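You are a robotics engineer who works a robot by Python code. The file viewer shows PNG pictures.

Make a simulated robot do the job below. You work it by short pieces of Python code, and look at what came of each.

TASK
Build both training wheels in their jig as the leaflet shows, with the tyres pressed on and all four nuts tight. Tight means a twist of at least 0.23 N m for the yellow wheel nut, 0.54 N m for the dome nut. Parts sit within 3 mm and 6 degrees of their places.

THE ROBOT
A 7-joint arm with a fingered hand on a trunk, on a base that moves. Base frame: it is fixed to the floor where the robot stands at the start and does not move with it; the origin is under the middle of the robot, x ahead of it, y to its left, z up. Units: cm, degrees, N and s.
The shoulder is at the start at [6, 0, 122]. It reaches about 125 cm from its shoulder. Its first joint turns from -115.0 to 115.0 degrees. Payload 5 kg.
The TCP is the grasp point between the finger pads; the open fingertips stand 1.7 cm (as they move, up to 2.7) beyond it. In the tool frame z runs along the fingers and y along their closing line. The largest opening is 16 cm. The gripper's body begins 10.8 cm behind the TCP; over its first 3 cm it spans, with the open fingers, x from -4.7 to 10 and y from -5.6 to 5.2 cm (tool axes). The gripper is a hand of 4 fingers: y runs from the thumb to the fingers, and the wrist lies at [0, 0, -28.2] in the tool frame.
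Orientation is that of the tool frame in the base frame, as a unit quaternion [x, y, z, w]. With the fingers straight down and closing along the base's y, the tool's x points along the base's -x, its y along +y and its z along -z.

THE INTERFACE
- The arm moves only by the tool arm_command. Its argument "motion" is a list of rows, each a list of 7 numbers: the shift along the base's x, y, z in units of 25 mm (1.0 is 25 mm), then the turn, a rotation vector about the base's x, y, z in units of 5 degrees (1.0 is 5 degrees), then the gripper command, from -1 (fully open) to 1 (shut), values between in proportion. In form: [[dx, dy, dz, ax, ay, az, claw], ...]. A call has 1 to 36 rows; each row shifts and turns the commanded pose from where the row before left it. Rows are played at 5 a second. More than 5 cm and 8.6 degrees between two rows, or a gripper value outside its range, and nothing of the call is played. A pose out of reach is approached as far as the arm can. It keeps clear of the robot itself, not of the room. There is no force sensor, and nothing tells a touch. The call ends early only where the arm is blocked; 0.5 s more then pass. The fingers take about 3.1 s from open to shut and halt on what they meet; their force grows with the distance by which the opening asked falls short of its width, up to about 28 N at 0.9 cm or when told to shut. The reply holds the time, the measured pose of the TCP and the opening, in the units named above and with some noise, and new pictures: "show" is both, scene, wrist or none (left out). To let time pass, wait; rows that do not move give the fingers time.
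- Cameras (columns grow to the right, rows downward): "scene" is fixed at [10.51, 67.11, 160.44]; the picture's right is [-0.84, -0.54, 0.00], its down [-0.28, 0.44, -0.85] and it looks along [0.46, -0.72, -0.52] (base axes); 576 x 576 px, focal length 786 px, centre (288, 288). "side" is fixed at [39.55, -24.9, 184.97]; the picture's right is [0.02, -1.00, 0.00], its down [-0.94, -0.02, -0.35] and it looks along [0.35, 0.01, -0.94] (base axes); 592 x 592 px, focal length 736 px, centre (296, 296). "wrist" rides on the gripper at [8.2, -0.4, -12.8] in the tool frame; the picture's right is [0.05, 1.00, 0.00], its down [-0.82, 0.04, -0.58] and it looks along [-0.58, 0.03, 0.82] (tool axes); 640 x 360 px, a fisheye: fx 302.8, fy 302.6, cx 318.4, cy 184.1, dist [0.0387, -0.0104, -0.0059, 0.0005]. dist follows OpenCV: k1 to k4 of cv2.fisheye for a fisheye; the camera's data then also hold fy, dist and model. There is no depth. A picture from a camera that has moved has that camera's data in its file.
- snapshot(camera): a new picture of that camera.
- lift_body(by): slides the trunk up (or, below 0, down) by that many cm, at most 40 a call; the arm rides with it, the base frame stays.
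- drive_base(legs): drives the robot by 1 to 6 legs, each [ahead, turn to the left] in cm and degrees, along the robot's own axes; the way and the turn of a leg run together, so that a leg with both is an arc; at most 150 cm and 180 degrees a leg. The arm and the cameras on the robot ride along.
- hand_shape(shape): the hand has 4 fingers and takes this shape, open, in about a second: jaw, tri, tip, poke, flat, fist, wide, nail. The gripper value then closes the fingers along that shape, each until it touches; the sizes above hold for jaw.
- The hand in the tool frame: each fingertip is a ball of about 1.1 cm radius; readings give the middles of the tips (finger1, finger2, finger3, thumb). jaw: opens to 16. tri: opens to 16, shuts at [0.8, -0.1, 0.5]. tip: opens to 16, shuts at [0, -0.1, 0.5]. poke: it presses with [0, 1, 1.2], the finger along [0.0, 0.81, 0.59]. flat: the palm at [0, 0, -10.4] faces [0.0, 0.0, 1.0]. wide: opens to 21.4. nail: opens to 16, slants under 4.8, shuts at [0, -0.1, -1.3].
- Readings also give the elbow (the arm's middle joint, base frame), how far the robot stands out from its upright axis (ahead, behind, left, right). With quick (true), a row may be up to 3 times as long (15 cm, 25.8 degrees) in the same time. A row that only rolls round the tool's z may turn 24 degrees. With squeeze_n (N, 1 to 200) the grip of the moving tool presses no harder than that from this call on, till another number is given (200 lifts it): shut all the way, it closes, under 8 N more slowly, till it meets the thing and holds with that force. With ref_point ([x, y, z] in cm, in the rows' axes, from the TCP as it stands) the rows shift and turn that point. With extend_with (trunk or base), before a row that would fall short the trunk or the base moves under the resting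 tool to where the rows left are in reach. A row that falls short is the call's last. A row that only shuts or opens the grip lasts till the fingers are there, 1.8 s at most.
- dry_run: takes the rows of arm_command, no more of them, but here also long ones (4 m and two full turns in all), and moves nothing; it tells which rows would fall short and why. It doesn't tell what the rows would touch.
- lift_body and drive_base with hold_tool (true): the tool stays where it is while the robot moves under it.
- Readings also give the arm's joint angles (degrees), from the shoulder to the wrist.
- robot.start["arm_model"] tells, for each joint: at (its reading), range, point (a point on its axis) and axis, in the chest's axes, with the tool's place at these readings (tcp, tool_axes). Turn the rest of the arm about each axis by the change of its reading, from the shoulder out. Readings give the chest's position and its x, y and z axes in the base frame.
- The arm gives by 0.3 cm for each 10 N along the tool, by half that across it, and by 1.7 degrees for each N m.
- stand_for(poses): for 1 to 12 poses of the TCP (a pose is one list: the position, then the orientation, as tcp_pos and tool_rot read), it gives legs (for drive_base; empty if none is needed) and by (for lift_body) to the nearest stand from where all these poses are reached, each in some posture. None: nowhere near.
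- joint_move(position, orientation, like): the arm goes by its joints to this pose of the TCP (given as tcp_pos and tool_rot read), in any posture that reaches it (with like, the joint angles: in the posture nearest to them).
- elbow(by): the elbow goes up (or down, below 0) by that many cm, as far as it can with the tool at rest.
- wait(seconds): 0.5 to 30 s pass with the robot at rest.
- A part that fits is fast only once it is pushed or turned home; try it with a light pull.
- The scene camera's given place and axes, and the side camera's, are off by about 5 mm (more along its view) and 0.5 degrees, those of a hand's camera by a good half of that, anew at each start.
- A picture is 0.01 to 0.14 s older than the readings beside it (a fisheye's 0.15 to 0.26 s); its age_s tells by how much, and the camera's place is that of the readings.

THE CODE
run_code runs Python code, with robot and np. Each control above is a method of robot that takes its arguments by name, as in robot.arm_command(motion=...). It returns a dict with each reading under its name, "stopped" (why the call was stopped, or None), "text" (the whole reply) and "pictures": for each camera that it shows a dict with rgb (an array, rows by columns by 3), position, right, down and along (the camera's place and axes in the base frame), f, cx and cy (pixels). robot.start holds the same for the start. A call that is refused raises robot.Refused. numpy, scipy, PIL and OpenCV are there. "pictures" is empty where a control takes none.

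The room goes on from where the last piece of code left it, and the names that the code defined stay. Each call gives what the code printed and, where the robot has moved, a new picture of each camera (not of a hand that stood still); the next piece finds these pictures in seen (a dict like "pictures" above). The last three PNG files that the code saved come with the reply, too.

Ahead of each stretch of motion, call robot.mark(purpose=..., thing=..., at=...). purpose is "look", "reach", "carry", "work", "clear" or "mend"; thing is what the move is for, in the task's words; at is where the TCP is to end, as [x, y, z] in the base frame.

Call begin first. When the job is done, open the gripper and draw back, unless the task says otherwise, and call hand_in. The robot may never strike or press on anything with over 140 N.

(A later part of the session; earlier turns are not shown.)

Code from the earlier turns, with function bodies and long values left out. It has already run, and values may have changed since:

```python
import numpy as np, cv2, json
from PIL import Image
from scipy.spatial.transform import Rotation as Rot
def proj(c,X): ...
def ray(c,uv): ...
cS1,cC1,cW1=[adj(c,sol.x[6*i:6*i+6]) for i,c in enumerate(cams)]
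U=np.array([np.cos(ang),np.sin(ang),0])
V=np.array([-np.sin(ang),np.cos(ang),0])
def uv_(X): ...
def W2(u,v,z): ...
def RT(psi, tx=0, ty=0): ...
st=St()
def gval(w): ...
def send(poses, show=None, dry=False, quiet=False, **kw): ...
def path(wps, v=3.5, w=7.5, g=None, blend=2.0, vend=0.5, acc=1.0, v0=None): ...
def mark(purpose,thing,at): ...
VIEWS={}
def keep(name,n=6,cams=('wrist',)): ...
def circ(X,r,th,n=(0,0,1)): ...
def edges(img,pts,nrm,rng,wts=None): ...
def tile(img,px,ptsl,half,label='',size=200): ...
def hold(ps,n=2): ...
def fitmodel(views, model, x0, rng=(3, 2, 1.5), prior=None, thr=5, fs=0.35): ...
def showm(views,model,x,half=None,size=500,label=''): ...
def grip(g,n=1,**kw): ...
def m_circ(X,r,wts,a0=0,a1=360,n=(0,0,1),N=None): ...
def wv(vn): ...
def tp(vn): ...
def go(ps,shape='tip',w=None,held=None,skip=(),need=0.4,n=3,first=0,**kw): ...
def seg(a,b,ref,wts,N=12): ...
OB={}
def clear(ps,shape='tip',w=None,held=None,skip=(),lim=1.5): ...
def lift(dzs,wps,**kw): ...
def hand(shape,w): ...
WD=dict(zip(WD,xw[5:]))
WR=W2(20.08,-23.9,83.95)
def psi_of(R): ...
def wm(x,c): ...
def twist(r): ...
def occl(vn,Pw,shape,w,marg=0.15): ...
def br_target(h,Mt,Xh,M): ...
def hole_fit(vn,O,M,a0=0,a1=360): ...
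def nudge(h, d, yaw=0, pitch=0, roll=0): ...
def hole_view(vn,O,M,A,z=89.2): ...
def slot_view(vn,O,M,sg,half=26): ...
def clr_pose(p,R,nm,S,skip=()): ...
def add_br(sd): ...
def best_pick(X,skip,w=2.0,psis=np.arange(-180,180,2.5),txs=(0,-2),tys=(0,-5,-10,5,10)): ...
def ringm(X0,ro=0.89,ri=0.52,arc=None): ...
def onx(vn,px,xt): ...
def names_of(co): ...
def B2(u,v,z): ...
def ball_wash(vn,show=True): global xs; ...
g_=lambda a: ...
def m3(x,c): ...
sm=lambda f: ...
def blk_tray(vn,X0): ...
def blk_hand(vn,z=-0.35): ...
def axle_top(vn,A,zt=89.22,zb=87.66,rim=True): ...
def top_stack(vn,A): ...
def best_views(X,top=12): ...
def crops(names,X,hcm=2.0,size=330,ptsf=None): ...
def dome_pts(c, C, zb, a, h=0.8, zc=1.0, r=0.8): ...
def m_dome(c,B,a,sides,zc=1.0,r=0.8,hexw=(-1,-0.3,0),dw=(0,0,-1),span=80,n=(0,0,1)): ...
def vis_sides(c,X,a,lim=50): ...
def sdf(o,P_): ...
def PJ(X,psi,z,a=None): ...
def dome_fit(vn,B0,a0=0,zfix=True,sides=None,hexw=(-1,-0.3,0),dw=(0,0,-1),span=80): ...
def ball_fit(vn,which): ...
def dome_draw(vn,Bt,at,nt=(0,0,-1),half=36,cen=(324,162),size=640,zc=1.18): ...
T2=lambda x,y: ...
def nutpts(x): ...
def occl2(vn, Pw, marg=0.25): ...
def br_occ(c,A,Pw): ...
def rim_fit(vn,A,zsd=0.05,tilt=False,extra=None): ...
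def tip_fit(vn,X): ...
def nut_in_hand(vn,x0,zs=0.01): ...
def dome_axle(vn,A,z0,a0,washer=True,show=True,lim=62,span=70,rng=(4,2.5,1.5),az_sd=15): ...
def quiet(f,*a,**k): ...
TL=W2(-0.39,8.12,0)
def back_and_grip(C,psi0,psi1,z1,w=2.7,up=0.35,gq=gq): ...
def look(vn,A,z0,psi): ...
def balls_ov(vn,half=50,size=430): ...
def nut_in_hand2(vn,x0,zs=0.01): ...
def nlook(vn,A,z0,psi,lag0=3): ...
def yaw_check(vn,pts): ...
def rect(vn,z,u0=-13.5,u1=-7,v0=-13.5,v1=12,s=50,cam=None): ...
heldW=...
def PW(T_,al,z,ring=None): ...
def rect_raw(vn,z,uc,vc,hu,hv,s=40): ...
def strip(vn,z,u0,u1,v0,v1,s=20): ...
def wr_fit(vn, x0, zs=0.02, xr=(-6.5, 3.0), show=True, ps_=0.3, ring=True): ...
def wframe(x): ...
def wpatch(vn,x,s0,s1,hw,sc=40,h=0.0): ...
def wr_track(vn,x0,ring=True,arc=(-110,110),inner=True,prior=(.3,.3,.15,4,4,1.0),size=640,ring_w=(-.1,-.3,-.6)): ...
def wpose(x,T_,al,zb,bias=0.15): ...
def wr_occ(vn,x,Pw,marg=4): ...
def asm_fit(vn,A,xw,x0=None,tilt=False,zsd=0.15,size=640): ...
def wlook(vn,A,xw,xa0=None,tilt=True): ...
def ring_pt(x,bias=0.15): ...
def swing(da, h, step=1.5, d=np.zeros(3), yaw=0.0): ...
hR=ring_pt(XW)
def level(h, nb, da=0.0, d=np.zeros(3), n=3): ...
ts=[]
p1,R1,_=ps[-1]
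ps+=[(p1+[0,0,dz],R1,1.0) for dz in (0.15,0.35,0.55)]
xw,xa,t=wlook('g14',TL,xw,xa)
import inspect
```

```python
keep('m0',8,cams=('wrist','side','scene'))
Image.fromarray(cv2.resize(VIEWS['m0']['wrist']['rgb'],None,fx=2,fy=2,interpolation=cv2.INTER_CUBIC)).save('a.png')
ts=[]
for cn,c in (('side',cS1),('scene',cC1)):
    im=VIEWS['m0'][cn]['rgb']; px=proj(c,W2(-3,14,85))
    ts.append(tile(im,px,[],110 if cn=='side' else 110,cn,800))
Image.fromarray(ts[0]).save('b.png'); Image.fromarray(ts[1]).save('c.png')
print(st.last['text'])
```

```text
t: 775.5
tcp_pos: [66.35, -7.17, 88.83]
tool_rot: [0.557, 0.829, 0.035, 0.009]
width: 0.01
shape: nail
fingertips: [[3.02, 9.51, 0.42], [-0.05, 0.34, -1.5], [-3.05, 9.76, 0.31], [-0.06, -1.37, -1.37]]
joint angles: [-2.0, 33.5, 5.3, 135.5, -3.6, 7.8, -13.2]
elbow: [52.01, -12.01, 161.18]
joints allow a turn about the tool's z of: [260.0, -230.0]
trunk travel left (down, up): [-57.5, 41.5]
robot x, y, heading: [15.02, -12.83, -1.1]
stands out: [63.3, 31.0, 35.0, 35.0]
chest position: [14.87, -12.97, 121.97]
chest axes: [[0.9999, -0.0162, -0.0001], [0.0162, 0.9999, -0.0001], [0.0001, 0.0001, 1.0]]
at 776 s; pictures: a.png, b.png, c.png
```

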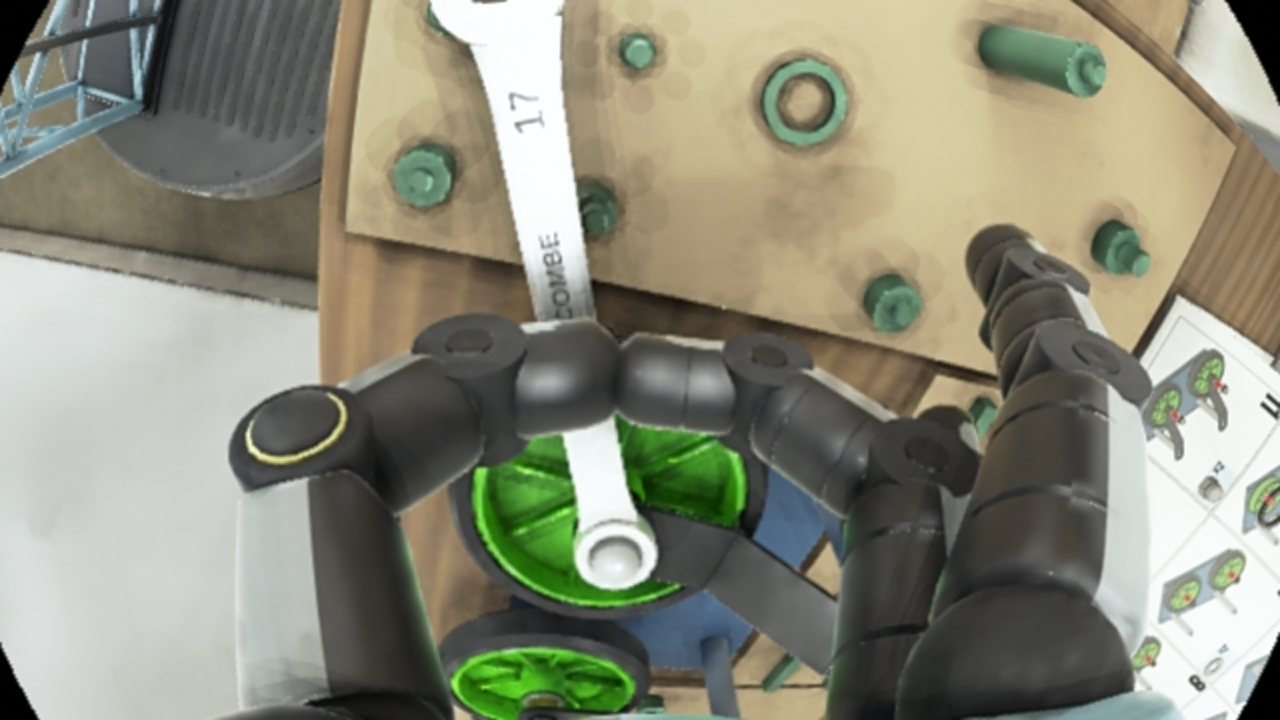

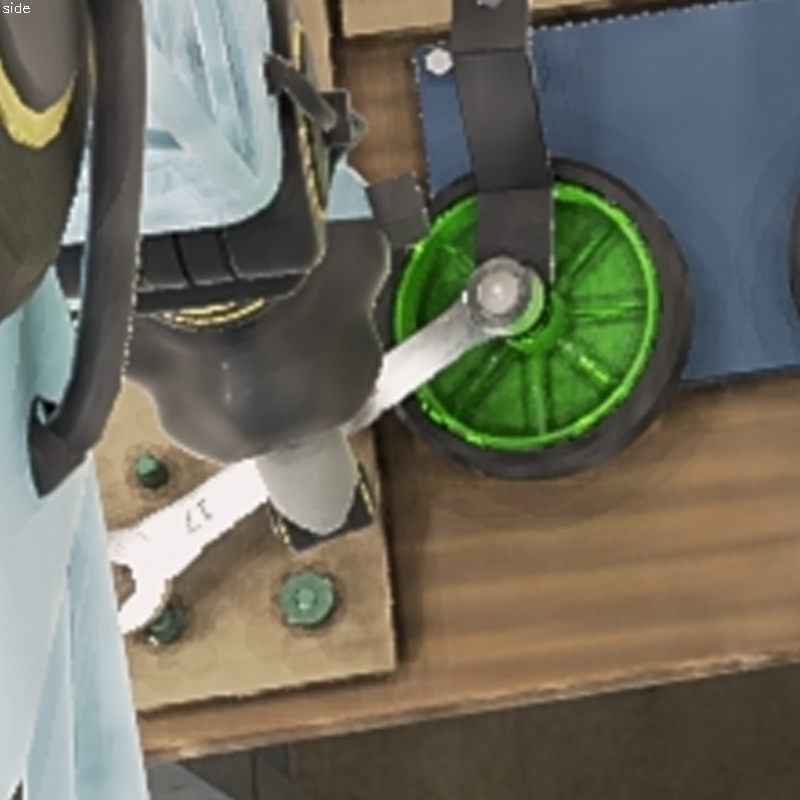

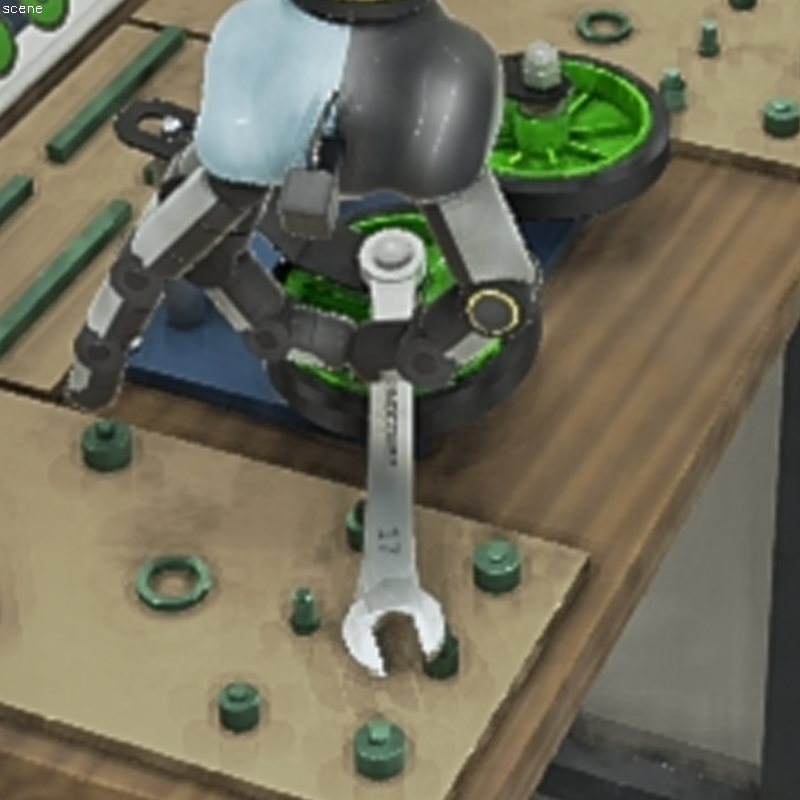

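```python
cw,imw=wv('m0'); ims=VIEWS['m0']['side']['rgb']; imc=VIEWS['m0']['scene']['rgb']
def gridtile(img,px,half,size=600,label='',step=10):
    t=tile(img,px,[],half,label,size); sc=size/(2*half)
    for x in range(int(np.ceil((px[0]-half)/step))*step,int(px[0]+half)+1,step):
        X=int(round((x-px[0]+half)*sc-0.5)); cv2.line(t,(X,size-12),(X,size),(255,0,0),1); cv2.putText(t,str(x),(X+2,size-3),0,0.35,(255,255,0),1)
    for y in range(int(np.ceil((px[1]-half)/step))*step,int(px[1]+half)+1,step):
        Y=int(round((y-px[1]+half)*sc-0.5)); cv2.line(t,(0,Y),(12,Y),(255,0,0),1); cv2.putText(t,str(y),(13,Y+4),0,0.35,(255,255,0),1)
    return t
pr=W2(-0.7,9.4,89); ph=W2(-8,25,83)
A_=[gridtile(im,np.round(proj(c,pr)),h,500) for c,im,h in ((cw,imw,35),(cS1,ims,25),(cC1,imc,25))]
B_=[gridtile(im,np.round(proj(c,ph)),h,500) for c,im,h in ((cw,imw,50),(cS1,ims,25),(cC1,imc,25))]
Image.fromarray(np.vstack([np.hstack(A_),np.hstack(B_)])).save('a.png')
print([np.round(proj(c,pr)) for c in (cw,cS1,cC1)],[np.round(proj(c,ph)) for c in (cw,cS1,cC1)])
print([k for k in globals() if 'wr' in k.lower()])
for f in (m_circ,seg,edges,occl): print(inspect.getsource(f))
```

```text
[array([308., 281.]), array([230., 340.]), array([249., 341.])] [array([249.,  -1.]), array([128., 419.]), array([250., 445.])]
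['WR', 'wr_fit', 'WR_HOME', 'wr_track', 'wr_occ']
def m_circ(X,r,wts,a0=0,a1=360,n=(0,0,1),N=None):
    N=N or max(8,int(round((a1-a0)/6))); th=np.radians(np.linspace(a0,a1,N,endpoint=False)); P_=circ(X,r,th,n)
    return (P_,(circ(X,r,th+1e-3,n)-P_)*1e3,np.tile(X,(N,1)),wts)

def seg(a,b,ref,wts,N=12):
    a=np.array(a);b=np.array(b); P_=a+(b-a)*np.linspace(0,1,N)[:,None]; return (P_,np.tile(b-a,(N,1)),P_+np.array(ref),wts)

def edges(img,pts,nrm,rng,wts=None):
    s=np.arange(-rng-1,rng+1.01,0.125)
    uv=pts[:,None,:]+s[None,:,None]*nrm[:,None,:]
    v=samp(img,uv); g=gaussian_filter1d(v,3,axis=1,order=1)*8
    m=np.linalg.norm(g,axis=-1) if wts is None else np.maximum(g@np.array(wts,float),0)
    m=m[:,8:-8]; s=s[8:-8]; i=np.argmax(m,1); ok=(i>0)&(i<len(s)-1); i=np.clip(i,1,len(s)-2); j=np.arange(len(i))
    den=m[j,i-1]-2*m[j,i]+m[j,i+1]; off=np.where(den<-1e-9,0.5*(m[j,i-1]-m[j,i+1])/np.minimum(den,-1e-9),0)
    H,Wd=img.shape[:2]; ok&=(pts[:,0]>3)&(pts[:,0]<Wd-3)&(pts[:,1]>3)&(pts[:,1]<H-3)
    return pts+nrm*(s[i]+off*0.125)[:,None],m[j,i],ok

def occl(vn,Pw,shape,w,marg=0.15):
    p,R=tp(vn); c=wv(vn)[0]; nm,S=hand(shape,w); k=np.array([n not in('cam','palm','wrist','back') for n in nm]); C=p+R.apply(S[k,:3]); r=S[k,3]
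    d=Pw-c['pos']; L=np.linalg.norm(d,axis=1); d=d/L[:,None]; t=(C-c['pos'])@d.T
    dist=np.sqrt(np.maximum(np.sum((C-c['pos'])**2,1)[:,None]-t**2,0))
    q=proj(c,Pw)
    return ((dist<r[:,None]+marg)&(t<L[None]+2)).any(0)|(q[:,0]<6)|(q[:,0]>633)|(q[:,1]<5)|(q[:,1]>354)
at 776 s; pictures: a.png
```

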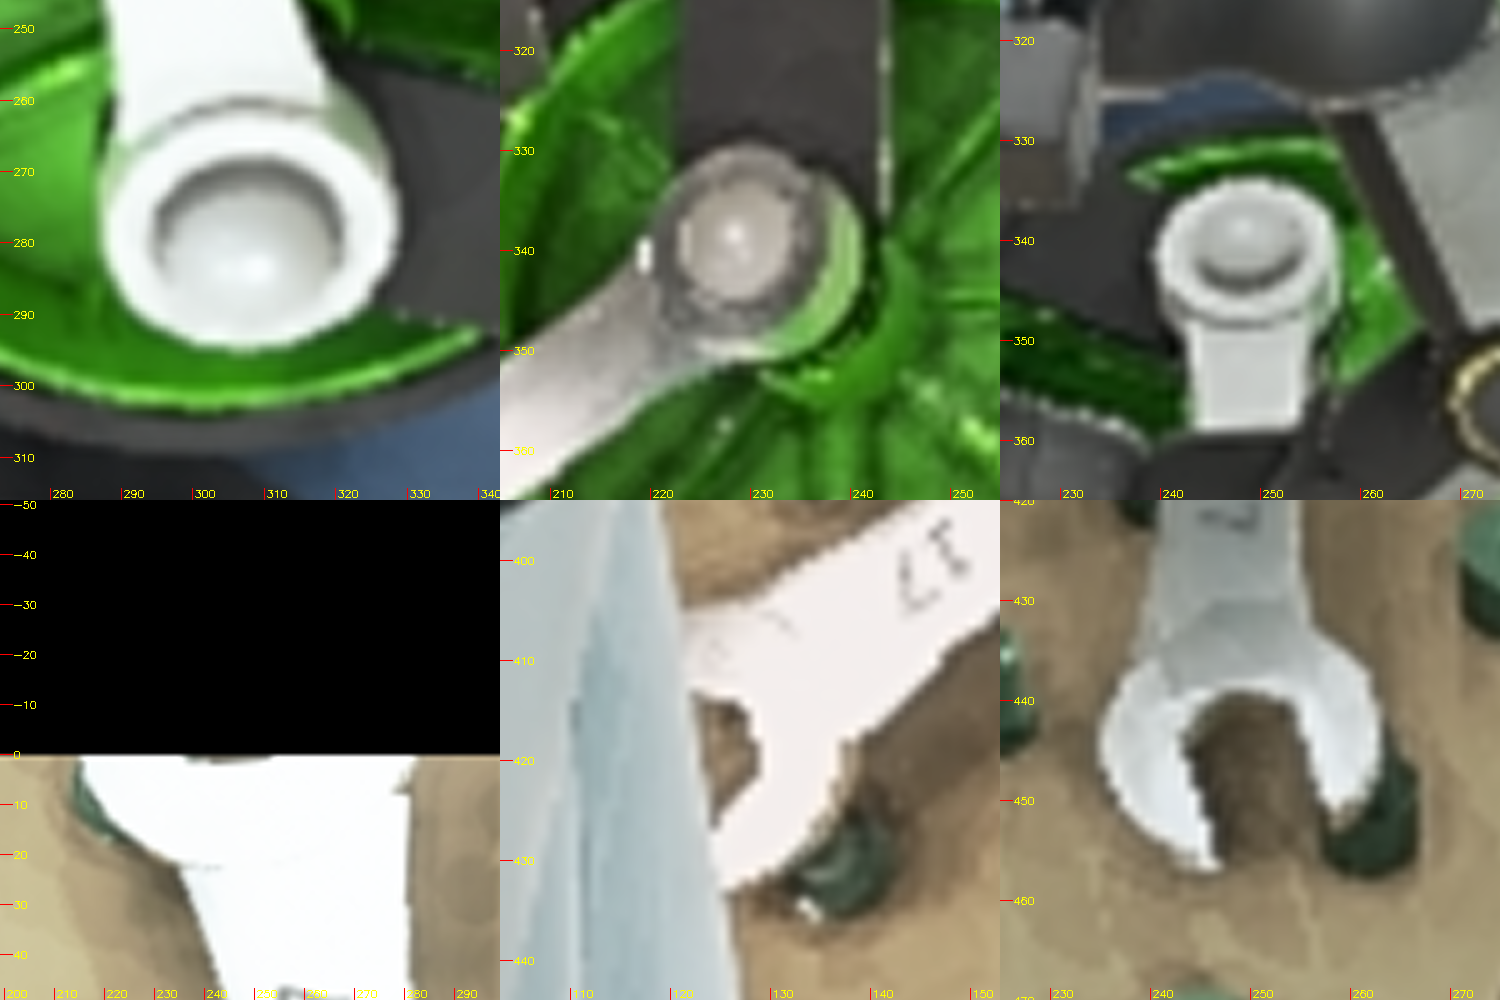

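```python
def tri3(obs):
    A=np.zeros((3,3));b=np.zeros(3)
    for c,px in obs:
        d=ray(c,np.array(px,float)); M=np.eye(3)-np.outer(d,d); A+=M; b+=M@c['pos']
    X=np.linalg.solve(A,b); return X,[np.round(proj(c,X)-px,1).tolist() for c,px in obs]
X,res=tri3([(cw,(307.7,278.3)),(cS1,(228.7,339.0)),(cC1,(248.5,341.0))]); print('ring top',uv_(X),res)
X2,res=tri3([(cS1,(124.5,419.5)),(cC1,(248.3,443.5))]); print('head',uv_(X2),res, np.linalg.norm(X2-X))
X3,res=tri3([(cw,(265.5,55.5)),(cS1,(146.3,400.8)),(cC1,(247,420))]); print('17',uv_(X3),res, np.linalg.norm(X3-X))
def wworld(x):
    a=np.radians(x[3]); pt=np.radians(x[4]); ro=np.radians(x[5])
    h=np.cos(a)*U+np.sin(a)*V; ax=h*np.cos(pt)-np.array([0,0,1.])*np.sin(pt); n0=h*np.sin(pt)+np.array([0,0,1.])*np.cos(pt); s0=np.cross(n0,ax)
    n=n0*np.cos(ro)-s0*np.sin(ro); s=np.cross(n,ax); return W2(*x[:3]),ax,n,s
print(WR)
```

```text
ring top [-0.65  9.56 88.95] [[1.3, 1.2], [0.1, 0.7], [-0.0, 0.3]]
head [-8.01 25.44 83.61] [[-0.3, -0.8], [0.8, 0.3]] 18.299885667822096
17 [-6.19 22.1  84.67] [[-0.2, 1.0], [-0.4, -0.3], [0.3, 0.3]] 14.363788131764531
[ 95.23 -44.49  83.95]
at 776 s; pictures: none, as the robot has not moved
```

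```python
def wmodel_factory(views,x0,vn):
    ss=np.r_[np.linspace(2.6,14.6,40)]
    Rg,ax,n,sd=wworld(x0); ks={}
    for i,(c,im) in enumerate(views):
        for sg in (1,-1):
            Pw=Rg-0.34*n+np.outer(ss,ax)+sg*0.9*sd
            p,R=tp(vn); nm,S=hand('nail',0.6); C=p+R.apply(S[:,:3]); r=S[:,3]
            if c['dist'] is not None: k=~occl(vn,Pw,'nail',0.6,0.35)
            else:
                d=Pw-c['pos']; L=np.linalg.norm(d,axis=1); d=d/L[:,None]; t=(C-c['pos'])@d.T
                dist=np.sqrt(np.maximum(np.sum((C-c['pos'])**2,1)[:,None]-t**2,0)); k=~(dist<r[:,None]+0.7).any(0)
            ks[(id(c),sg)]=k
    def m(x,c):
        Rg,ax,n,sd=wworld(x); o=[]
        for sg in (1,-1):
            near=(sg*sd)@(c['pos']-(Rg+8*ax))>0
            P_=Rg-(0.34+(0.32 if near else 0))*n+np.outer(ss,ax)+np.outer(sg*(0.835+0.0085*(ss-2.6)),sd); k=ks[(id(c),sg)]
            if k.sum(): o.append((P_[k],np.tile(ax,(k.sum(),1)),(P_-sg*sd)[k],(-.1,-.3,-.6)))
        dv=c['pos']-Rg; azc=np.degrees(np.arctan2(dv@V,dv@U))
        o.append(m_circ(Rg,1.365,(-.1,-.3,-.6),azc+100,azc+260,n,N=20))
        return o
    return m
views=[(cw,imw),(cS1,ims),(cC1,imc)]
x0=[-0.65,9.56,88.95,115,16,0]
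m=wmodel_factory(views,x0,'m0')
xW=fitmodel(views,m,x0,prior=[.3,.3,.3,3,3,3],rng=(3,2,1.5),thr=4)
t=showm(views,m,xW,size=500)
# wheel rim in the three views
def rimm(x,c):
    n=np.array([0,0,1.])+x[3]*U+x[4]*V; n/=np.linalg.norm(n); C=W2(*x[:3]); dv=c['pos']-C; az=np.degrees(np.arctan2(dv@V,dv@U))
    if c['dist'] is not None: return [m_circ(C,WD['rt']+0.06,(0,-1,0),az+105,az+255,n,N=40)]
    if c is cS1: return [m_circ(C,WD['rt']+0.06,(0,-1,0),25,85,n,N=20),m_circ(C,WD['rt']+0.06,(0,-1,0),-90,-25,n,N=20),m_circ(C,WD['ri'],(0,1,0),135,265,n,N=40)]
    return [m_circ(C,WD['ri'],(0,1,0),95,115,n,N=5)]
xr=fitmodel(views[:2],rimm,[-0.6,8.9,86.0,-0.03,0.19],prior=[.4,.4,.4,.1,.1],rng=(5,3,1.5),thr=4)
t2=showm(views,rimm,xr,half=75,size=500)
Image.fromarray(np.vstack([np.hstack(t),np.hstack(t2)])).save('a.png'); print(WD)
```

```text
fit n 168 mad 0.24 inl 0.84 x [-0.741, 9.587, 89.007, 113.807, 15.489, 0.967] sd [0.027, 0.04, 0.028, 0.074, 0.362, 2.303]
fit n 113 mad 0.17 inl 0.89 x [-0.537, 8.821, 86.058, -0.022, 0.189] sd [0.014, 0.014, 0.028, 0.005, 0.007]
{'rt': np.float64(5.086355744910772), 'dt': np.float64(0.43601482164338246), 'rb': np.float64(5.536086361694153), 'db': np.float64(3.2632364175394213), 'ri': np.float64(4.903543592115485), 'rh': np.float64(0.804240551565034), 'ro': np.float64(1.2685032572374582)}
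at 776 s; pictures: a.png
```

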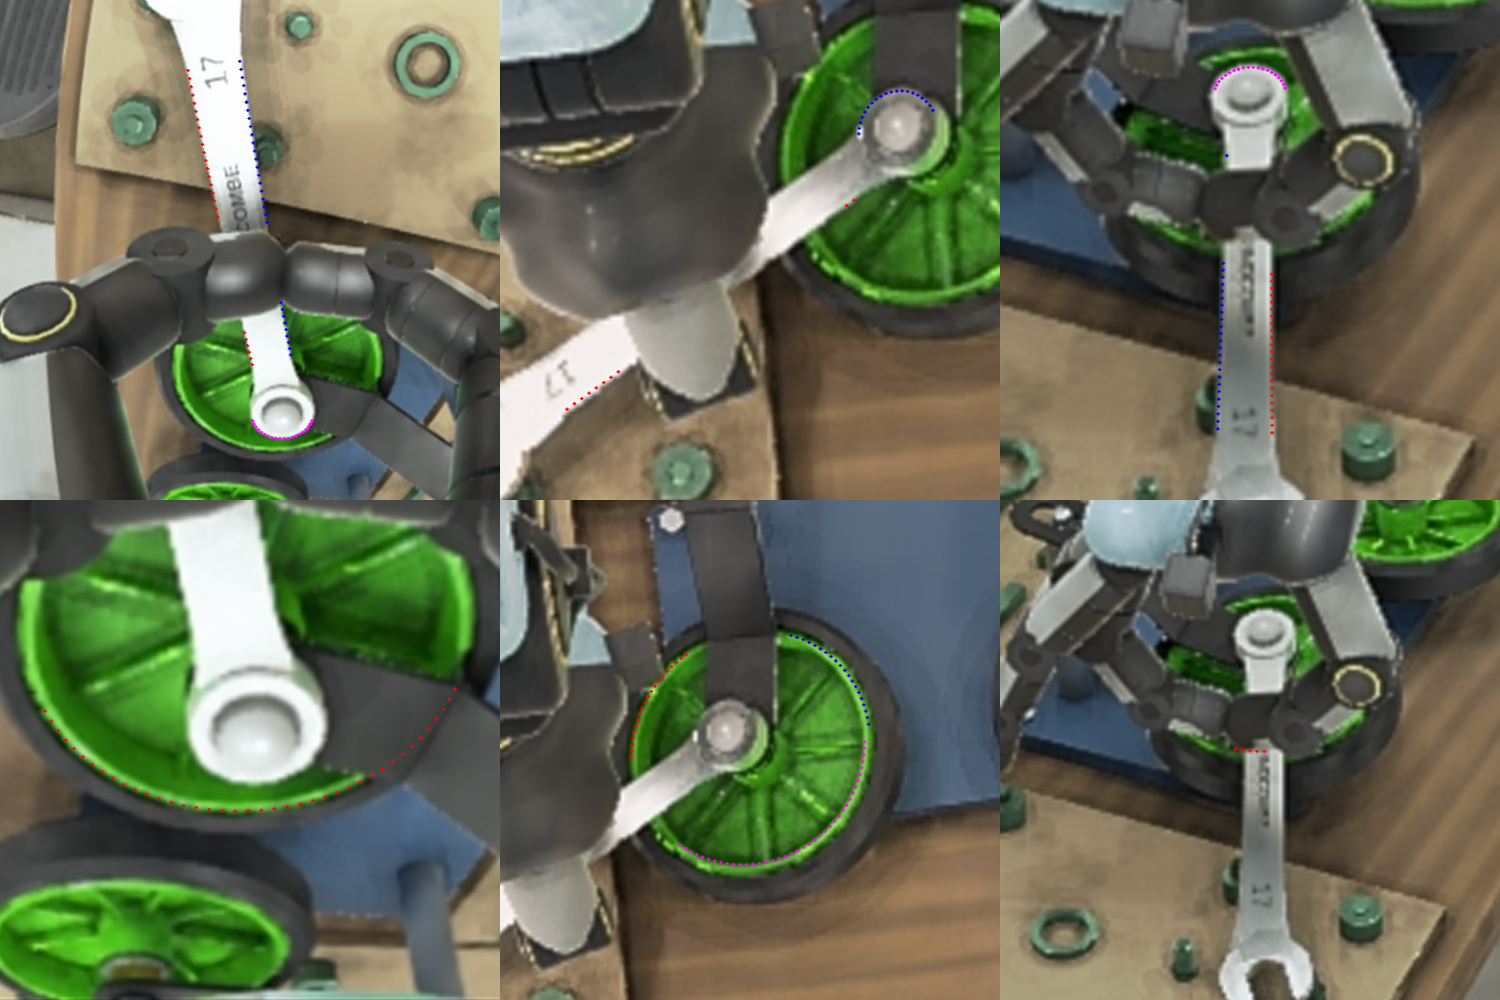

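```python
print(heldW, st.g, uv_(st.p), psi_of(st.R))
Rg,ax,n,sd=wworld(xW)
Gc=Rg-0.5*n+9.7*ax   # middle of the handle section at the balance point
print('grip point',uv_(Gc),'in tool',st.R.inv().apply(Gc-st.p))
Rgr=Rot.from_matrix(np.c_[ax,np.cross(-n,ax),-n]); print('psi',psi_of(Rgr),'turn from now',(Rgr*st.R.inv()).as_rotvec(degrees=True))
pgr=Gc-Rgr.apply([0,-0.1,0.5]); print(uv_(pgr))
ppre=pgr+n*3.2; print(uv_(ppre))
for w in (16,12,8,5,3): 
    nm,S=hand('jaw',w); print(w,clr_pose(ppre,Rgr,nm,S),clr_pose(pgr,Rgr,nm,S))
print({k:(v if not hasattr(v,'shape') else np.round(v,1)) for k,v in OB.items() if 'L' in k})
# fingertip readings seen earlier in jaw shape
for k,v in VIEWS.items():
    r=v.get('r',{})
    if r.get('shape')=='jaw': print(k,r['width'],r['fingertips'])
```

```text
.0, 5.98, 0.59], [-2.96, 5.28, 0.58], [0.02, -6.29, 0.39]]
w6 12.29 [[2.97, 7.2, 0.54], [-0.05, 7.24, 0.69], [-3.01, 7.17, 0.69], [-0.08, -7.45, 0.38]]
w7 12.31 [[2.97, 7.2, 0.54], [-0.05, 7.24, 0.69], [-3.01, 7.17, 0.69], [-0.08, -7.45, 0.38]]
w8 9.48 [[2.95, 5.19, 0.66], [0.02, 6.22, 0.62], [-3.01, 5.25, 0.57], [0.02, -6.67, 0.42]]
w9 9.16 [[3.03, 5.09, 0.68], [0.01, 6.09, 0.58], [-3.01, 5.25, 0.57], [0.04, -6.43, 0.35]]
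w10 9.16 [[3.03, 5.09, 0.68], [0.01, 6.09, 0.58], [-3.01, 5.25, 0.57], [0.04, -6.43, 0.35]]
w11 9.16 [[3.03, 5.09, 0.68], [0.01, 6.09, 0.58], [-3.01, 5.25, 0.57], [0.04, -6.43, 0.35]]
t1 13.98 [[3.02, 7.96, 0.74], [-0.06, 8.11, 0.58], [-3.08, 8.07, 0.55], [-0.02, -8.3, 0.42]]
t2 11.41 [[3.01, 6.13, 0.61], [-0.03, 7.24, 0.64], [-3.03, 6.21, 0.58], [-0.01, -7.88, 0.41]]
t3 11.17 [[2.97, 6.25, 0.57], [-0.01, 6.96, 0.7], [-3.04, 6.34, 0.55], [-0.01, -7.48, 0.44]]
t4 11.09 [[2.97, 6.25, 0.57], [-0.01, 6.96, 0.7], [-3.04, 6.34, 0.55], [0.02, -7.35, 0.43]]
t5 11.09 [[2.97, 6.25, 0.57], [-0.01, 6.96, 0.7], [-3.04, 6.34, 0.55], [0.02, -7.35, 0.43]]
t6 11.05 [[2.97, 6.25, 0.57], [-0.01, 6.96, 0.7], [-2.97, 6.14, 0.57], [0.02, -7.35, 0.43]]
t7 10.93 [[2.95, 6.09, 0.57], [-0.02, 6.93, 0.59], [-2.97, 6.14, 0.57], [0.03, -7.38, 0.32]]
t8 10.92 [[2.95, 6.09, 0.57], [0.0, 6.9, 0.68], [-2.97, 6.14, 0.57], [0.03, -7.38, 0.32]]
t9 14.04 [[3.06, 8.01, 0.63], [0.07, 7.99, 0.65], [-3.01, 7.92, 0.56], [-0.06, -8.26, 0.47]]
u1 13.97 [[3.07, 8.09, 0.6], [0.07, 7.99, 0.65], [-3.01, 7.92, 0.56], [0.0, -8.21, 0.48]]
u2 11.51 [[2.97, 6.14, 0.63], [-0.1, 7.13, 0.62], [-2.95, 6.26, 0.7], [0.01, -7.86, 0.4]]
u3 11.2 [[3.0, 6.24, 0.61], [0.06, 6.96, 0.67], [-2.95, 6.26, 0.7], [0.04, -7.39, 0.37]]
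u4 10.69 [[2.95, 6.1, 0.6], [-0.03, 6.75, 0.55], [-2.93, 6.08, 0.67], [0.02, -7.09, 0.4]]
u5 10.57 [[2.97, 6.01, 0.57], [-0.03, 6.75, 0.55], [-2.93, 6.08, 0.67], [0.02, -7.09, 0.4]]
u6 10.58 [[2.97, 6.01, 0.57], [-0.03, 6.75, 0.55], [-2.93, 6.08, 0.67], [0.02, -7.09, 0.4]]
u7 14.02 [[3.07, 8.08, 0.6], [0.0, 8.09, 0.57], [-3.05, 8.14, 0.59], [-0.05, -8.22, 0.38]]
v1 14.01 [[3.07, 8.08, 0.6], [0.0, 8.09, 0.57], [-3.05, 8.14, 0.59], [-0.05, -8.22, 0.38]]
v2 14.0 [[3.07, 8.08, 0.6], [0.0, 8.09, 0.57], [-3.05, 8.14, 0.59], [-0.04, -8.29, 0.45]]
v3 14.0 [[3.07, 8.08, 0.6], [0.0, 8.09, 0.57], [-3.05, 8.14, 0.59], [0.03, -8.22, 0.38]]
v4 14.01 [[3.07, 8.08, 0.6], [0.0, 8.09, 0.57], [-3.05, 8.14, 0.59], [0.01, -8.34, 0.4]]
y1 2.71 [[3.03, 2.3, 0.66], [0.01, 2.25, 0.58], [-3.01, 2.35, 0.56], [-0.08, -2.67, 0.38]]
y2 2.73 [[3.0, 2.36, 0.64], [-0.03, 2.4, 0.6], [-3.04, 2.43, 0.58], [0.01, -2.56, 0.41]]
y3 2.32 [[2.96, 2.06, 0.58], [-0.11, 2.02, 0.47], [-3.01, 2.0, 0.45], [0.03, -1.94, 0.18]]
y4 1.76 [[3.04, 1.86, 0.53], [0.01, 1.85, 0.52], [-3.04, 1.86, 0.57], [0.03, -1.85, 0.34]]
y5 0.9 [[2.95, 1.52, 0.64], [-0.05, 1.47, 0.57], [-2.92, 1.53, 0.58], [-0.03, -1.62, 0.41]]
y6 2.54 [[2.98, 2.24, 0.61], [-0.03, 2.22, 0.61], [-3.03, 2.38, 0.68], [0.03, -2.47, 0.32]]
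y7 0.9 [[2.95, 0.78, 0.59], [-0.02, 1.44, 0.62], [-3.09, 0.85, 0.55], [0.01, -1.92, 0.31]]
y8 0.01 [[3.0, 0.7, 0.61], [-0.11, 0.92, 0.62], [-2.98, 0.56, 0.59], [0.02, -1.29, 0.33]]
y9 1.5 [[3.0, 1.65, 0.66], [0.03, 1.61, 0.57], [-2.98, 1.62, 0.59], [0.01, -1.99, 0.4]]
y10 1.21 [[2.98, 1.45, 0.59], [0.03, 1.61, 0.57], [-3.04, 1.36, 0.54], [0.02, -1.75, 0.25]]
z1 15.94 [[3.02, 9.21, 0.56], [-0.03, 8.58, 0.79], [-3.06, 9.2, 0.53], [0.04, -8.98, 0.51]]
z2 2.78 [[2.97, 2.39, 0.58], [-0.01, 2.27, 0.71], [-3.0, 2.43, 0.63], [0.02, -2.74, 0.37]]
z3 1.23 [[2.93, 1.51, 0.53], [0.03, 1.73, 0.63], [-3.08, 1.31, 0.49], [0.02, -1.92, 0.44]]
z4 1.21 [[2.99, 1.56, 0.61], [0.1, 1.89, 0.57], [-3.04, 1.58, 0.5], [0.02, -1.91, 0.44]]
z5 0.31 [[3.0, 0.59, 0.5], [0.06, 1.28, 0.63], [-2.99, 0.32, 0.51], [0.01, -1.06, 0.09]]
z6 3.05 [[2.95, 2.52, 0.62], [0.03, 2.55, 0.64], [-3.01, 2.54, 0.65], [0.01, -2.91, 0.37]]
z7 1.22 [[3.0, 1.35, 0.51], [-0.06, 1.75, 0.58], [-3.02, 1.3, 0.59], [-0.05, -1.85, 0.47]]
z8 1.18 [[2.97, 1.54, 0.58], [-0.05, 1.74, 0.59], [-3.02, 1.4, 0.67], [-0.05, -1.85, 0.47]]
z9 1.09 [[2.97, 1.54, 0.58], [-0.05, 1.74, 0.59], [-3.02, 1.4, 0.67], [0.04, -1.9, 0.41]]
a8 15.93 [[3.0, 9.19, 0.58], [-0.03, 8.87, 0.73], [-2.99, 9.17, 0.65], [-0.01, -8.75, 0.63]]
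a9 1.26 [[3.01, 1.39, 0.5], [-0.02, 1.75, 0.55], [-2.98, 1.32, 0.62], [-0.03, -1.99, 0.42]]
a10 1.2 [[3.0, 1.69, 0.66], [-0.04, 1.76, 0.7], [-2.92, 1.49, 0.57], [0.02, -1.99, 0.35]]
a11 1.13 [[3.04, 1.51, 0.63], [0.06, 1.57, 0.62], [-3.08, 1.62, 0.57], [-0.02, -1.83, 0.45]]
a12 3.3 [[3.04, 2.73, 0.66], [-0.01, 2.72, 0.56], [-3.05, 2.77, 0.56], [-0.04, -2.9, 0.42]]
d0 15.85 [[2.96, 9.1, 0.54], [0.07, 8.44, 0.8], [-3.0, 9.17, 0.58], [-0.05, -9.0, 0.4]]
d1 2.92 [[3.0, 2.59, 0.7], [-0.03, 2.49, 0.58], [-2.97, 2.45, 0.51], [0.01, -2.63, 0.41]]
d2 2.98 [[3.0, 2.59, 0.7], [-0.03, 2.49, 0.58], [-2.97, 2.45, 0.51], [0.01, -2.63, 0.41]]
d3 0.9 [[3.05, 0.87, 0.57], [0.02, 1.89, 0.65], [-3.01, 1.07, 0.59], [0.05, -1.98, 0.39]]
d4 0.38 [[2.97, 0.02, 0.33], [0.02, 2.03, 0.7], [-2.95, 0.25, 0.38], [-0.08, -1.44, 0.33]]
d4s 0.38 [[2.97, 0.02, 0.33], [0.02, 2.03, 0.7], [-2.95, 0.25, 0.38], [-0.08, -1.44, 0.33]]
d5 0.38 [[2.97, 0.02, 0.33], [0.02, 2.03, 0.7], [-2.95, 0.25, 0.38], [-0.08, -1.44, 0.33]]
d6 0.12 [[3.04, -0.11, 0.39], [0.02, 1.85, 0.73], [-2.98, 0.02, 0.21], [-0.04, -0.86, 0.15]]
d6s 0.12 [[3.04, -0.11, 0.39], [0.02, 1.85, 0.73], [-2.98, 0.02, 0.21], [-0.04, -0.86, 0.15]]
d7 3.01 [[2.98, 2.49, 0.58], [0.02, 2.58, 0.7], [-3.08, 2.37, 0.57], [-0.02, -2.87, 0.41]]
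d8 1.38 [[2.98, 1.0, 0.46], [-0.08, 1.95, 0.65], [-2.97, 0.98, 0.42], [0.04, -1.65, 0.14]]
d9 1.17 [[3.02, 1.23, 0.46], [-0.03, 1.76, 0.66], [-3.05, 1.1, 0.47], [-0.02, -1.77, 0.34]]
d10 1.22 [[3.1, 1.35, 0.57], [-0.03, 1.76, 0.66], [-3.06, 1.49, 0.57], [-0.05, -1.95, 0.47]]
d11 1.17 [[2.99, 1.69, 0.62], [0.04, 1.98, 0.7], [-3.0, 1.43, 0.64], [-0.06, -1.66, 0.42]]
d12 2.78 [[3.0, 2.36, 0.56], [0.01, 2.48, 0.66], [-2.99, 2.37, 0.65], [0.03, -2.77, 0.4]]
d13a 1.34 [[3.03, 1.2, 0.43], [-0.01, 1.89, 0.7], [-2.98, 1.17, 0.44], [-0.04, -1.65, 0.36]]
d13 1.29 [[3.0, 1.63, 0.6], [-0.06, 1.85, 0.65], [-2.99, 1.56, 0.57], [-0.06, -1.83, 0.37]]
d14 1.12 [[2.98, 1.66, 0.58], [-0.06, 1.85, 0.65], [-3.0, 1.67, 0.56], [-0.06, -1.85, 0.48]]
d15a 1.39 [[3.08, 1.25, 0.36], [-0.01, 1.9, 0.72], [-2.97, 1.21, 0.33], [0.0, -1.7, 0.3]]
d15 1.18 [[2.98, 1.56, 0.6], [-0.01, 1.71, 0.72], [-3.03, 1.57, 0.59], [0.06, -1.85, 0.42]]
d16 1.16 [[2.98, 1.56, 0.6], [-0.01, 1.71, 0.72], [-3.03, 1.57, 0.59], [0.06, -1.85, 0.42]]
d17a 0.85 [[3.0, 1.11, 0.48], [-0.01, 1.64, 0.6], [-2.94, 0.94, 0.46], [-0.05, -1.29, 0.25]]
d17 0.92 [[3.04, 1.31, 0.51], [-0.03, 1.61, 0.75], [-2.99, 1.13, 0.48], [0.0, -1.51, 0.31]]
d18 0.81 [[3.0, 1.42, 0.66], [-0.02, 1.51, 0.7], [-2.97, 1.37, 0.62], [0.01, -1.71, 0.42]]
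d19 2.97 [[2.96, 2.42, 0.74], [0.05, 2.51, 0.65], [-2.98, 2.4, 0.64], [0.01, -2.93, 0.46]]
e1 2.83 [[2.96, 2.42, 0.74], [0.05, 2.51, 0.65], [-3.01, 2.49, 0.62], [0.03, -2.72, 0.41]]
e2 2.83 [[2.96, 2.42, 0.74], [0.05, 2.51, 0.65], [-3.01, 2.49, 0.62], [0.03, -2.72, 0.41]]
e3 1.2 [[2.94, 1.36, 0.54], [-0.02, 1.86, 0.59], [-3.01, 1.24, 0.52], [0.0, -1.73, 0.28]]
e4 1.14 [[2.99, 1.47, 0.67], [0.06, 1.85, 0.68], [-2.92, 1.49, 0.56], [-0.02, -1.94, 0.38]]
e5 1.1 [[2.99, 1.47, 0.67], [0.06, 1.85, 0.68], [-2.92, 1.49, 0.56], [0.05, -1.91, 0.48]]
e6 1.08 [[3.09, 1.61, 0.57], [-0.01, 1.89, 0.45], [-2.92, 1.49, 0.56], [0.03, -1.8, 0.5]]
e7a 1.16 [[3.01, 1.03, 0.32], [0.03, 2.16, 0.68], [-2.98, 0.92, 0.27], [-0.03, -1.35, 0.19]]
e7 1.14 [[2.95, 1.27, 0.51], [0.04, 1.81, 0.68], [-3.0, 1.27, 0.44], [-0.04, -1.84, 0.44]]
e8 0.98 [[3.04, 1.45, 0.56], [0.01, 1.59, 0.6], [-3.02, 1.32, 0.49], [-0.03, -1.49, 0.25]]
e9 2.63 [[2.97, 2.43, 0.6], [-0.03, 2.41, 0.56], [-2.94, 2.24, 0.59], [0.02, -2.42, 0.38]]
e10 0.96 [[2.98, 1.35, 0.53], [0.04, 1.64, 0.62], [-3.1, 1.35, 0.61], [-0.03, -1.77, 0.46]]
e11 0.9 [[3.05, 1.36, 0.61], [-0.02, 1.46, 0.62], [-2.99, 1.13, 0.54], [-0.05, -1.62, 0.35]]
at 776 s; pictures: none, as the robot has not moved
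```

```python
print(heldW.shape, st.g, uv_(st.p), psi_of(st.R))
print('grip point',uv_(Gc),'in tool',st.R.inv().apply(Gc-st.p))
print('psi',psi_of(Rgr),'turn from now',(Rgr*st.R.inv()).as_rotvec(degrees=True))
print(uv_(pgr),uv_(ppre))
for w in (16,12,8,5,3): 
    nm,S=hand('jaw',w); print(w,clr_pose(ppre,Rgr,nm,S),clr_pose(pgr,Rgr,nm,S))
print(list(OB.keys()))
for k,v in VIEWS.items():
    r=v.get('r',{})
    if r.get('shape')=='nail' and k[0]=='g': print(k,r['width'],r['fingertips'][1],r['fingertips'][3])
```

```text
(54, 4) 1.0 [-2.13 17.76 88.85] -77.73072306899456
grip point [-4.47 18.01 85.93] in tool [ 0.68 -2.43  2.78]
psi -66.45148750965271 turn from now [-17.19  -3.51  10.75]
[-4.42 18.18 86.41] [-4.72 18.98 89.5 ]
16 (5.45, 'f13', 'cupL') (2.37, 'f13', 'cupL')
12 (5.18, 'f13', 'asmL') (2.41, 'f13', 'cupL')
8 (4.27, 'f13', 'asmL') (2.15, 'f13', 'asmL')
5 (3.78, 'f13', 'asmL') (1.4, 'f13', 'asmL')
3 (3.56, 'f13', 'asmL') (1.02, 'f13', 'asmL')
['postL', 'pinL', 'sockL', 'axleL', 'cupL', 'pegAL', 'pegBL', 'pegCL', 'pegDL', 'brPostL', 'trayL', 'scNL', 'scFL', 'postR', 'pinR', 'sockR', 'axleR', 'cupR', 'pegAR', 'pegBR', 'pegCR', 'pegDR', 'brPostR', 'trayR', 'scNR', 'scFR', 'table', 'jig', 'wall', 'shelf', 'leaflet', 'asmL', 'asmR', 'wpegL', 'wpegR', 'spegL', 'hubL', 'spegR', 'hubR', 'pegApinL', 'pegBpinL', 'pegCpinL', 'pegDpinL', 'spegpinL', 'pegApinR', 'pegBpinR', 'pegCpinR', 'pegDpinR', 'spegpinR', 'nutL', 'nutR', 'brLoPegL', 'brLoPinL', 'brLoPegR', 'brLoPinR', 'wpegpinL', 'wpegpinR', 'BLoL', 'BHiL', 'BLoR', 'BHiR', 'brPinR', 'brPinL', 'BSL', 'BSR', 'dpegL', 'domeLa', 'dpegR', 'domeRa']
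g1 2.81 [0.07, 2.57, -1.18] [0.0, -2.74, -1.34]
g2 2.81 [0.07, 2.57, -1.18] [0.0, -2.74, -1.34]
g3 1.06 [0.06, 1.37, -1.26] [-0.01, -2.0, -1.46]
g4 0.72 [0.04, 1.36, -1.14] [-0.06, -1.97, -1.32]
g5 0.58 [-0.02, 1.42, -1.01] [-0.06, -1.97, -1.32]
g6 0.54 [-0.06, 1.43, -1.14] [-0.06, -1.97, -1.32]
g7 0.53 [-0.06, 1.43, -1.14] [-0.06, -1.97, -1.32]
g8 0.54 [-0.06, 1.43, -1.14] [-0.06, -1.97, -1.32]
g8s 0.54 [-0.06, 1.43, -1.14] [-0.06, -1.97, -1.32]
g9_0 0.53 [-0.06, 1.43, -1.14] [-0.06, -1.97, -1.32]
g10 0.54 [-0.06, 1.43, -1.14] [-0.06, -1.97, -1.32]
g11 0.53 [0.0, 1.34, -1.06] [-0.06, -1.97, -1.32]
g12_0 0.53 [0.0, 1.34, -1.06] [-0.06, -1.97, -1.32]
g12_1 0.53 [0.0, 1.34, -1.06] [-0.06, -1.97, -1.32]
g12_2 0.53 [0.0, 1.34, -1.06] [-0.06, -1.97, -1.32]
g12_3 0.52 [0.0, 1.34, -1.06] [-0.06, -1.97, -1.32]
g12_4 0.52 [0.0, 1.34, -1.06] [-0.06, -1.97, -1.32]
g12_5 0.52 [0.0, 1.34, -1.06] [0.01, -1.9, -1.25]
g12_6 0.52 [0.0, 1.34, -1.06] [-0.04, -1.9, -1.18]
g12_7 0.52 [0.0, 1.34, -1.06] [-0.04, -1.9, -1.18]
g12_8 0.52 [0.0, 1.34, -1.06] [-0.02, -2.06, -1.21]
g13_0 0.53 [0.03, 1.23, -1.03] [-0.02, -2.06, -1.21]
g13_1 0.52 [0.03, 1.23, -1.03] [-0.02, -2.06, -1.21]
g13_2 0.52 [0.03, 1.23, -1.03] [-0.02, -2.06, -1.21]
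g13_3 0.49 [0.03, 1.23, -1.03] [0.0, -2.01, -1.16]
g14 0.01 [-0.05, 0.34, -1.5] [-0.06, -1.37, -1.37]
at 776 s; pictures: none, as the robot has not moved
```

```python
mark('mend','wrench that slipped, hanging on the left dome nut',pgr)
ps=path([(ppre,Rgr)],v=1.5,w=5,acc=0.5,blend=0.5)
print(len(ps),clear(ps,'nail',0.5)[:3]); t=send(ps,dry=True); print(t[:80]); assert t.startswith('every row')
r=send(hold(ps,1))
r=robot.hand_shape(shape='jaw'); st.g=-1.0; st.last=r; print(r['width'],r['fingertips'])
N=12; ps=[]
for i in range(1,N+1):
    f=i/N; s=f*f*(3-2*f); ps.append((ppre+(pgr-ppre)*s,Rgr,gval(16+(4.0-16)*min(1,f*1.1))))
r=go(ps,'jaw',need=0.6,n=3)
keep('m1',8,cams=('wrist','side','scene')); print(r['fingertips'],uv_(np.array(r['tcp_pos'])),twist(r))
Image.fromarray(cv2.resize(VIEWS['m1']['wrist']['rgb'],None,fx=2,fy=2,interpolation=cv2.INTER_CUBIC)).save('a.png')
```

```text
7 []
every row is in reach
fingertips at the last pose, as now bent (base frame): [[7
t 777.4 stop None bench [-4.94 19.03 89.55] err [-0.22  0.01  0.05] rerr [0.01 0.23 0.  ] w 0.01 q [-42.3, 35.6, -25.0, 139.6, -11.5, 5.1, -1.1] elbow [-19.58  34.95 160.25]
15.99 [[2.95, 9.12, 0.62], [-0.01, 8.08, 0.99], [-3.08, 9.02, 0.67], [0.04, -8.66, 0.73]]
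12 rows [((1.2, 'f13', 11), 'asmL')]
t 782.2 stop None bench [-4.55 18.11 86.31] err [-0.11 -0.09 -0.11] rerr [-0.11  0.02  0.05] w 4.12 q [-40.2, 40.1, -23.8, 138.7, -11.3, 1.3, -1.1] elbow [-16.5   35.52 157.64]
[[2.99, 3.03, 0.59], [-0.06, 3.11, 0.63], [-2.95, 3.06, 0.6], [0.01, -3.23, 0.31]] [-4.46 18.23 86.39] [-0.04  0.13  0.01]
at 782 s; pictures: scene, wrist, side, a.png
```

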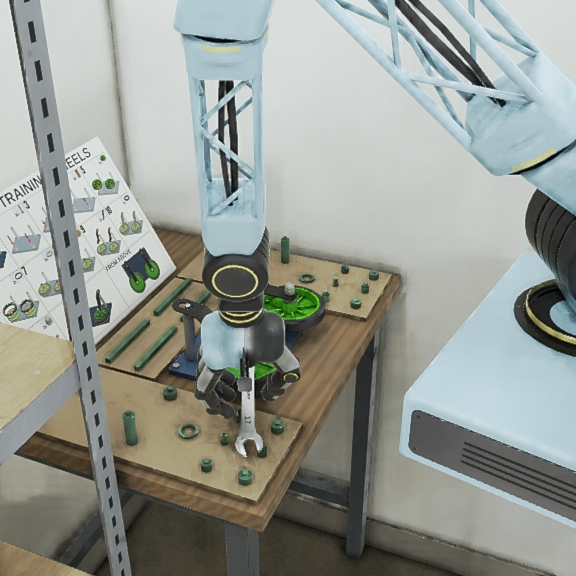

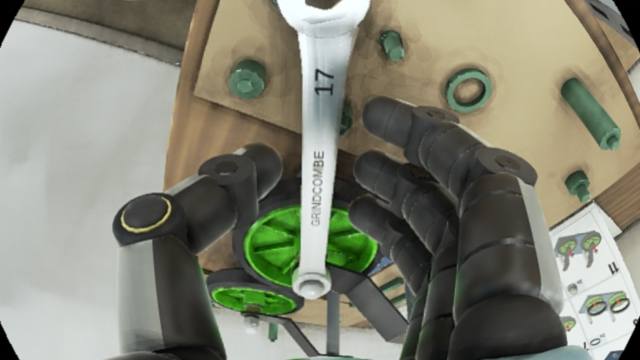

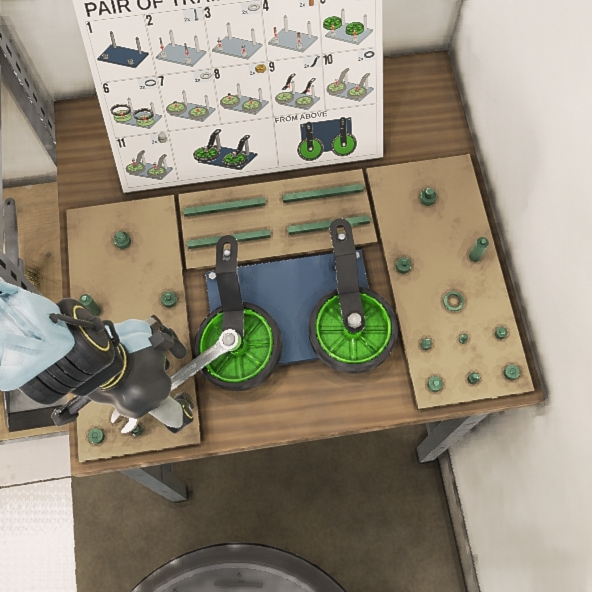

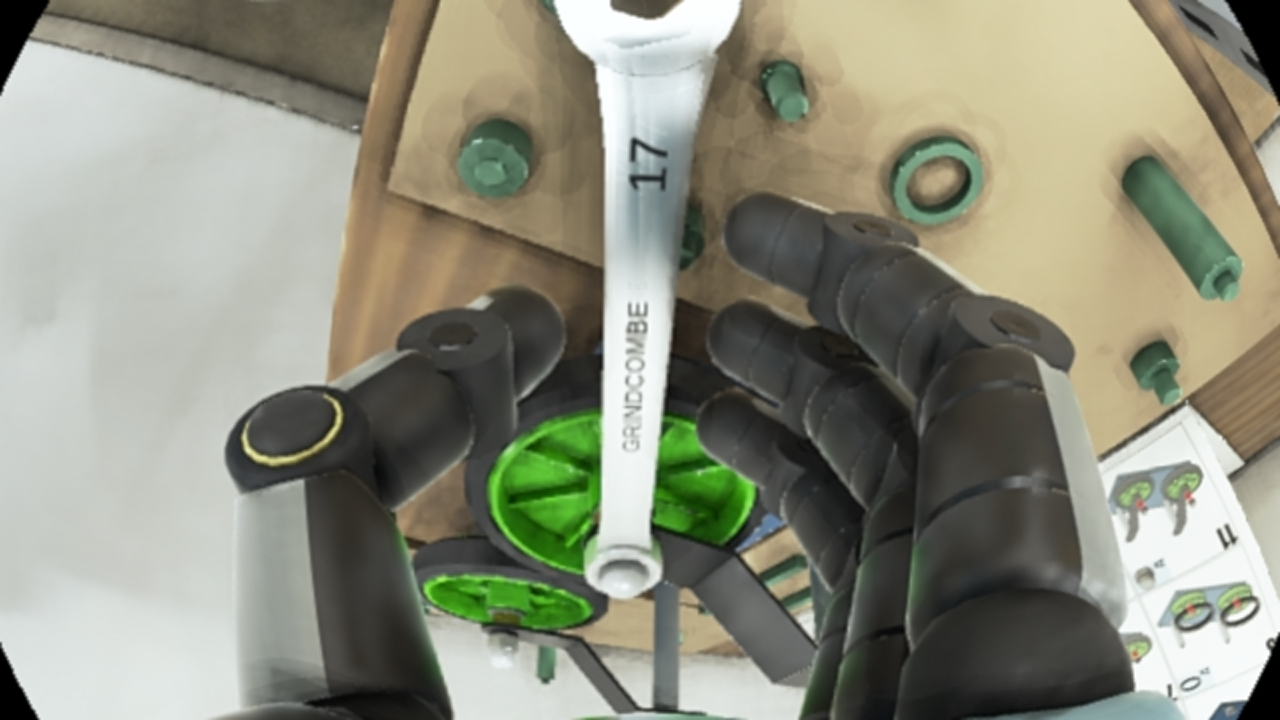

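```python
cw1,imw1=wv('m1'); ims1=VIEWS['m1']['side']['rgb']; imc1=VIEWS['m1']['scene']['rgb']
# triangulate the stamped marks between the two wrist views
T=[gridtile(imw,(277,138),25,500,'m0'),gridtile(imw1,(318,166),25,500,'m1'),gridtile(imc1,np.round(proj(cC1,Gc+ax*4)),35,500,'sc')]
T2=[gridtile(imw,(265,56),25,500,'m0'),gridtile(imw1,(324,82),25,500,'m1'),gridtile(imw1,(312,284),25,500,'m1')]
Image.fromarray(np.vstack([np.hstack(T),np.hstack(T2)])).save('a.png')
p1,R1=tp('m1'); Rg,ax,n,sd=wworld(xW)
print('ring top in tool',R1.inv().apply(Rg-p1),'grip pt',R1.inv().apply(Gc-p1),'ax',R1.inv().apply(ax),'n',R1.inv().apply(n))
ss=np.linspace(2.6,14.6,25); pts=[proj(cw1,Rg-0.34*n+np.outer(ss,ax)+np.outer(sg*(0.835+0.0085*(ss-2.6)),sd)) for sg in (1,-1)]+[proj(cw1,circ(Rg,1.365,np.radians(np.arange(0,360,15)),n))]
Image.fromarray(tile(imw1,(318,160),pts,160,'m1',1000)).save('b.png')
```

```text
ring top in tool [-9.71  0.03 -0.1 ] grip pt [-0.01  0.04  0.39] ax [ 1.  0. -0.] n [-0. -0. -1.]
at 782 s; pictures: a.png, b.png
```

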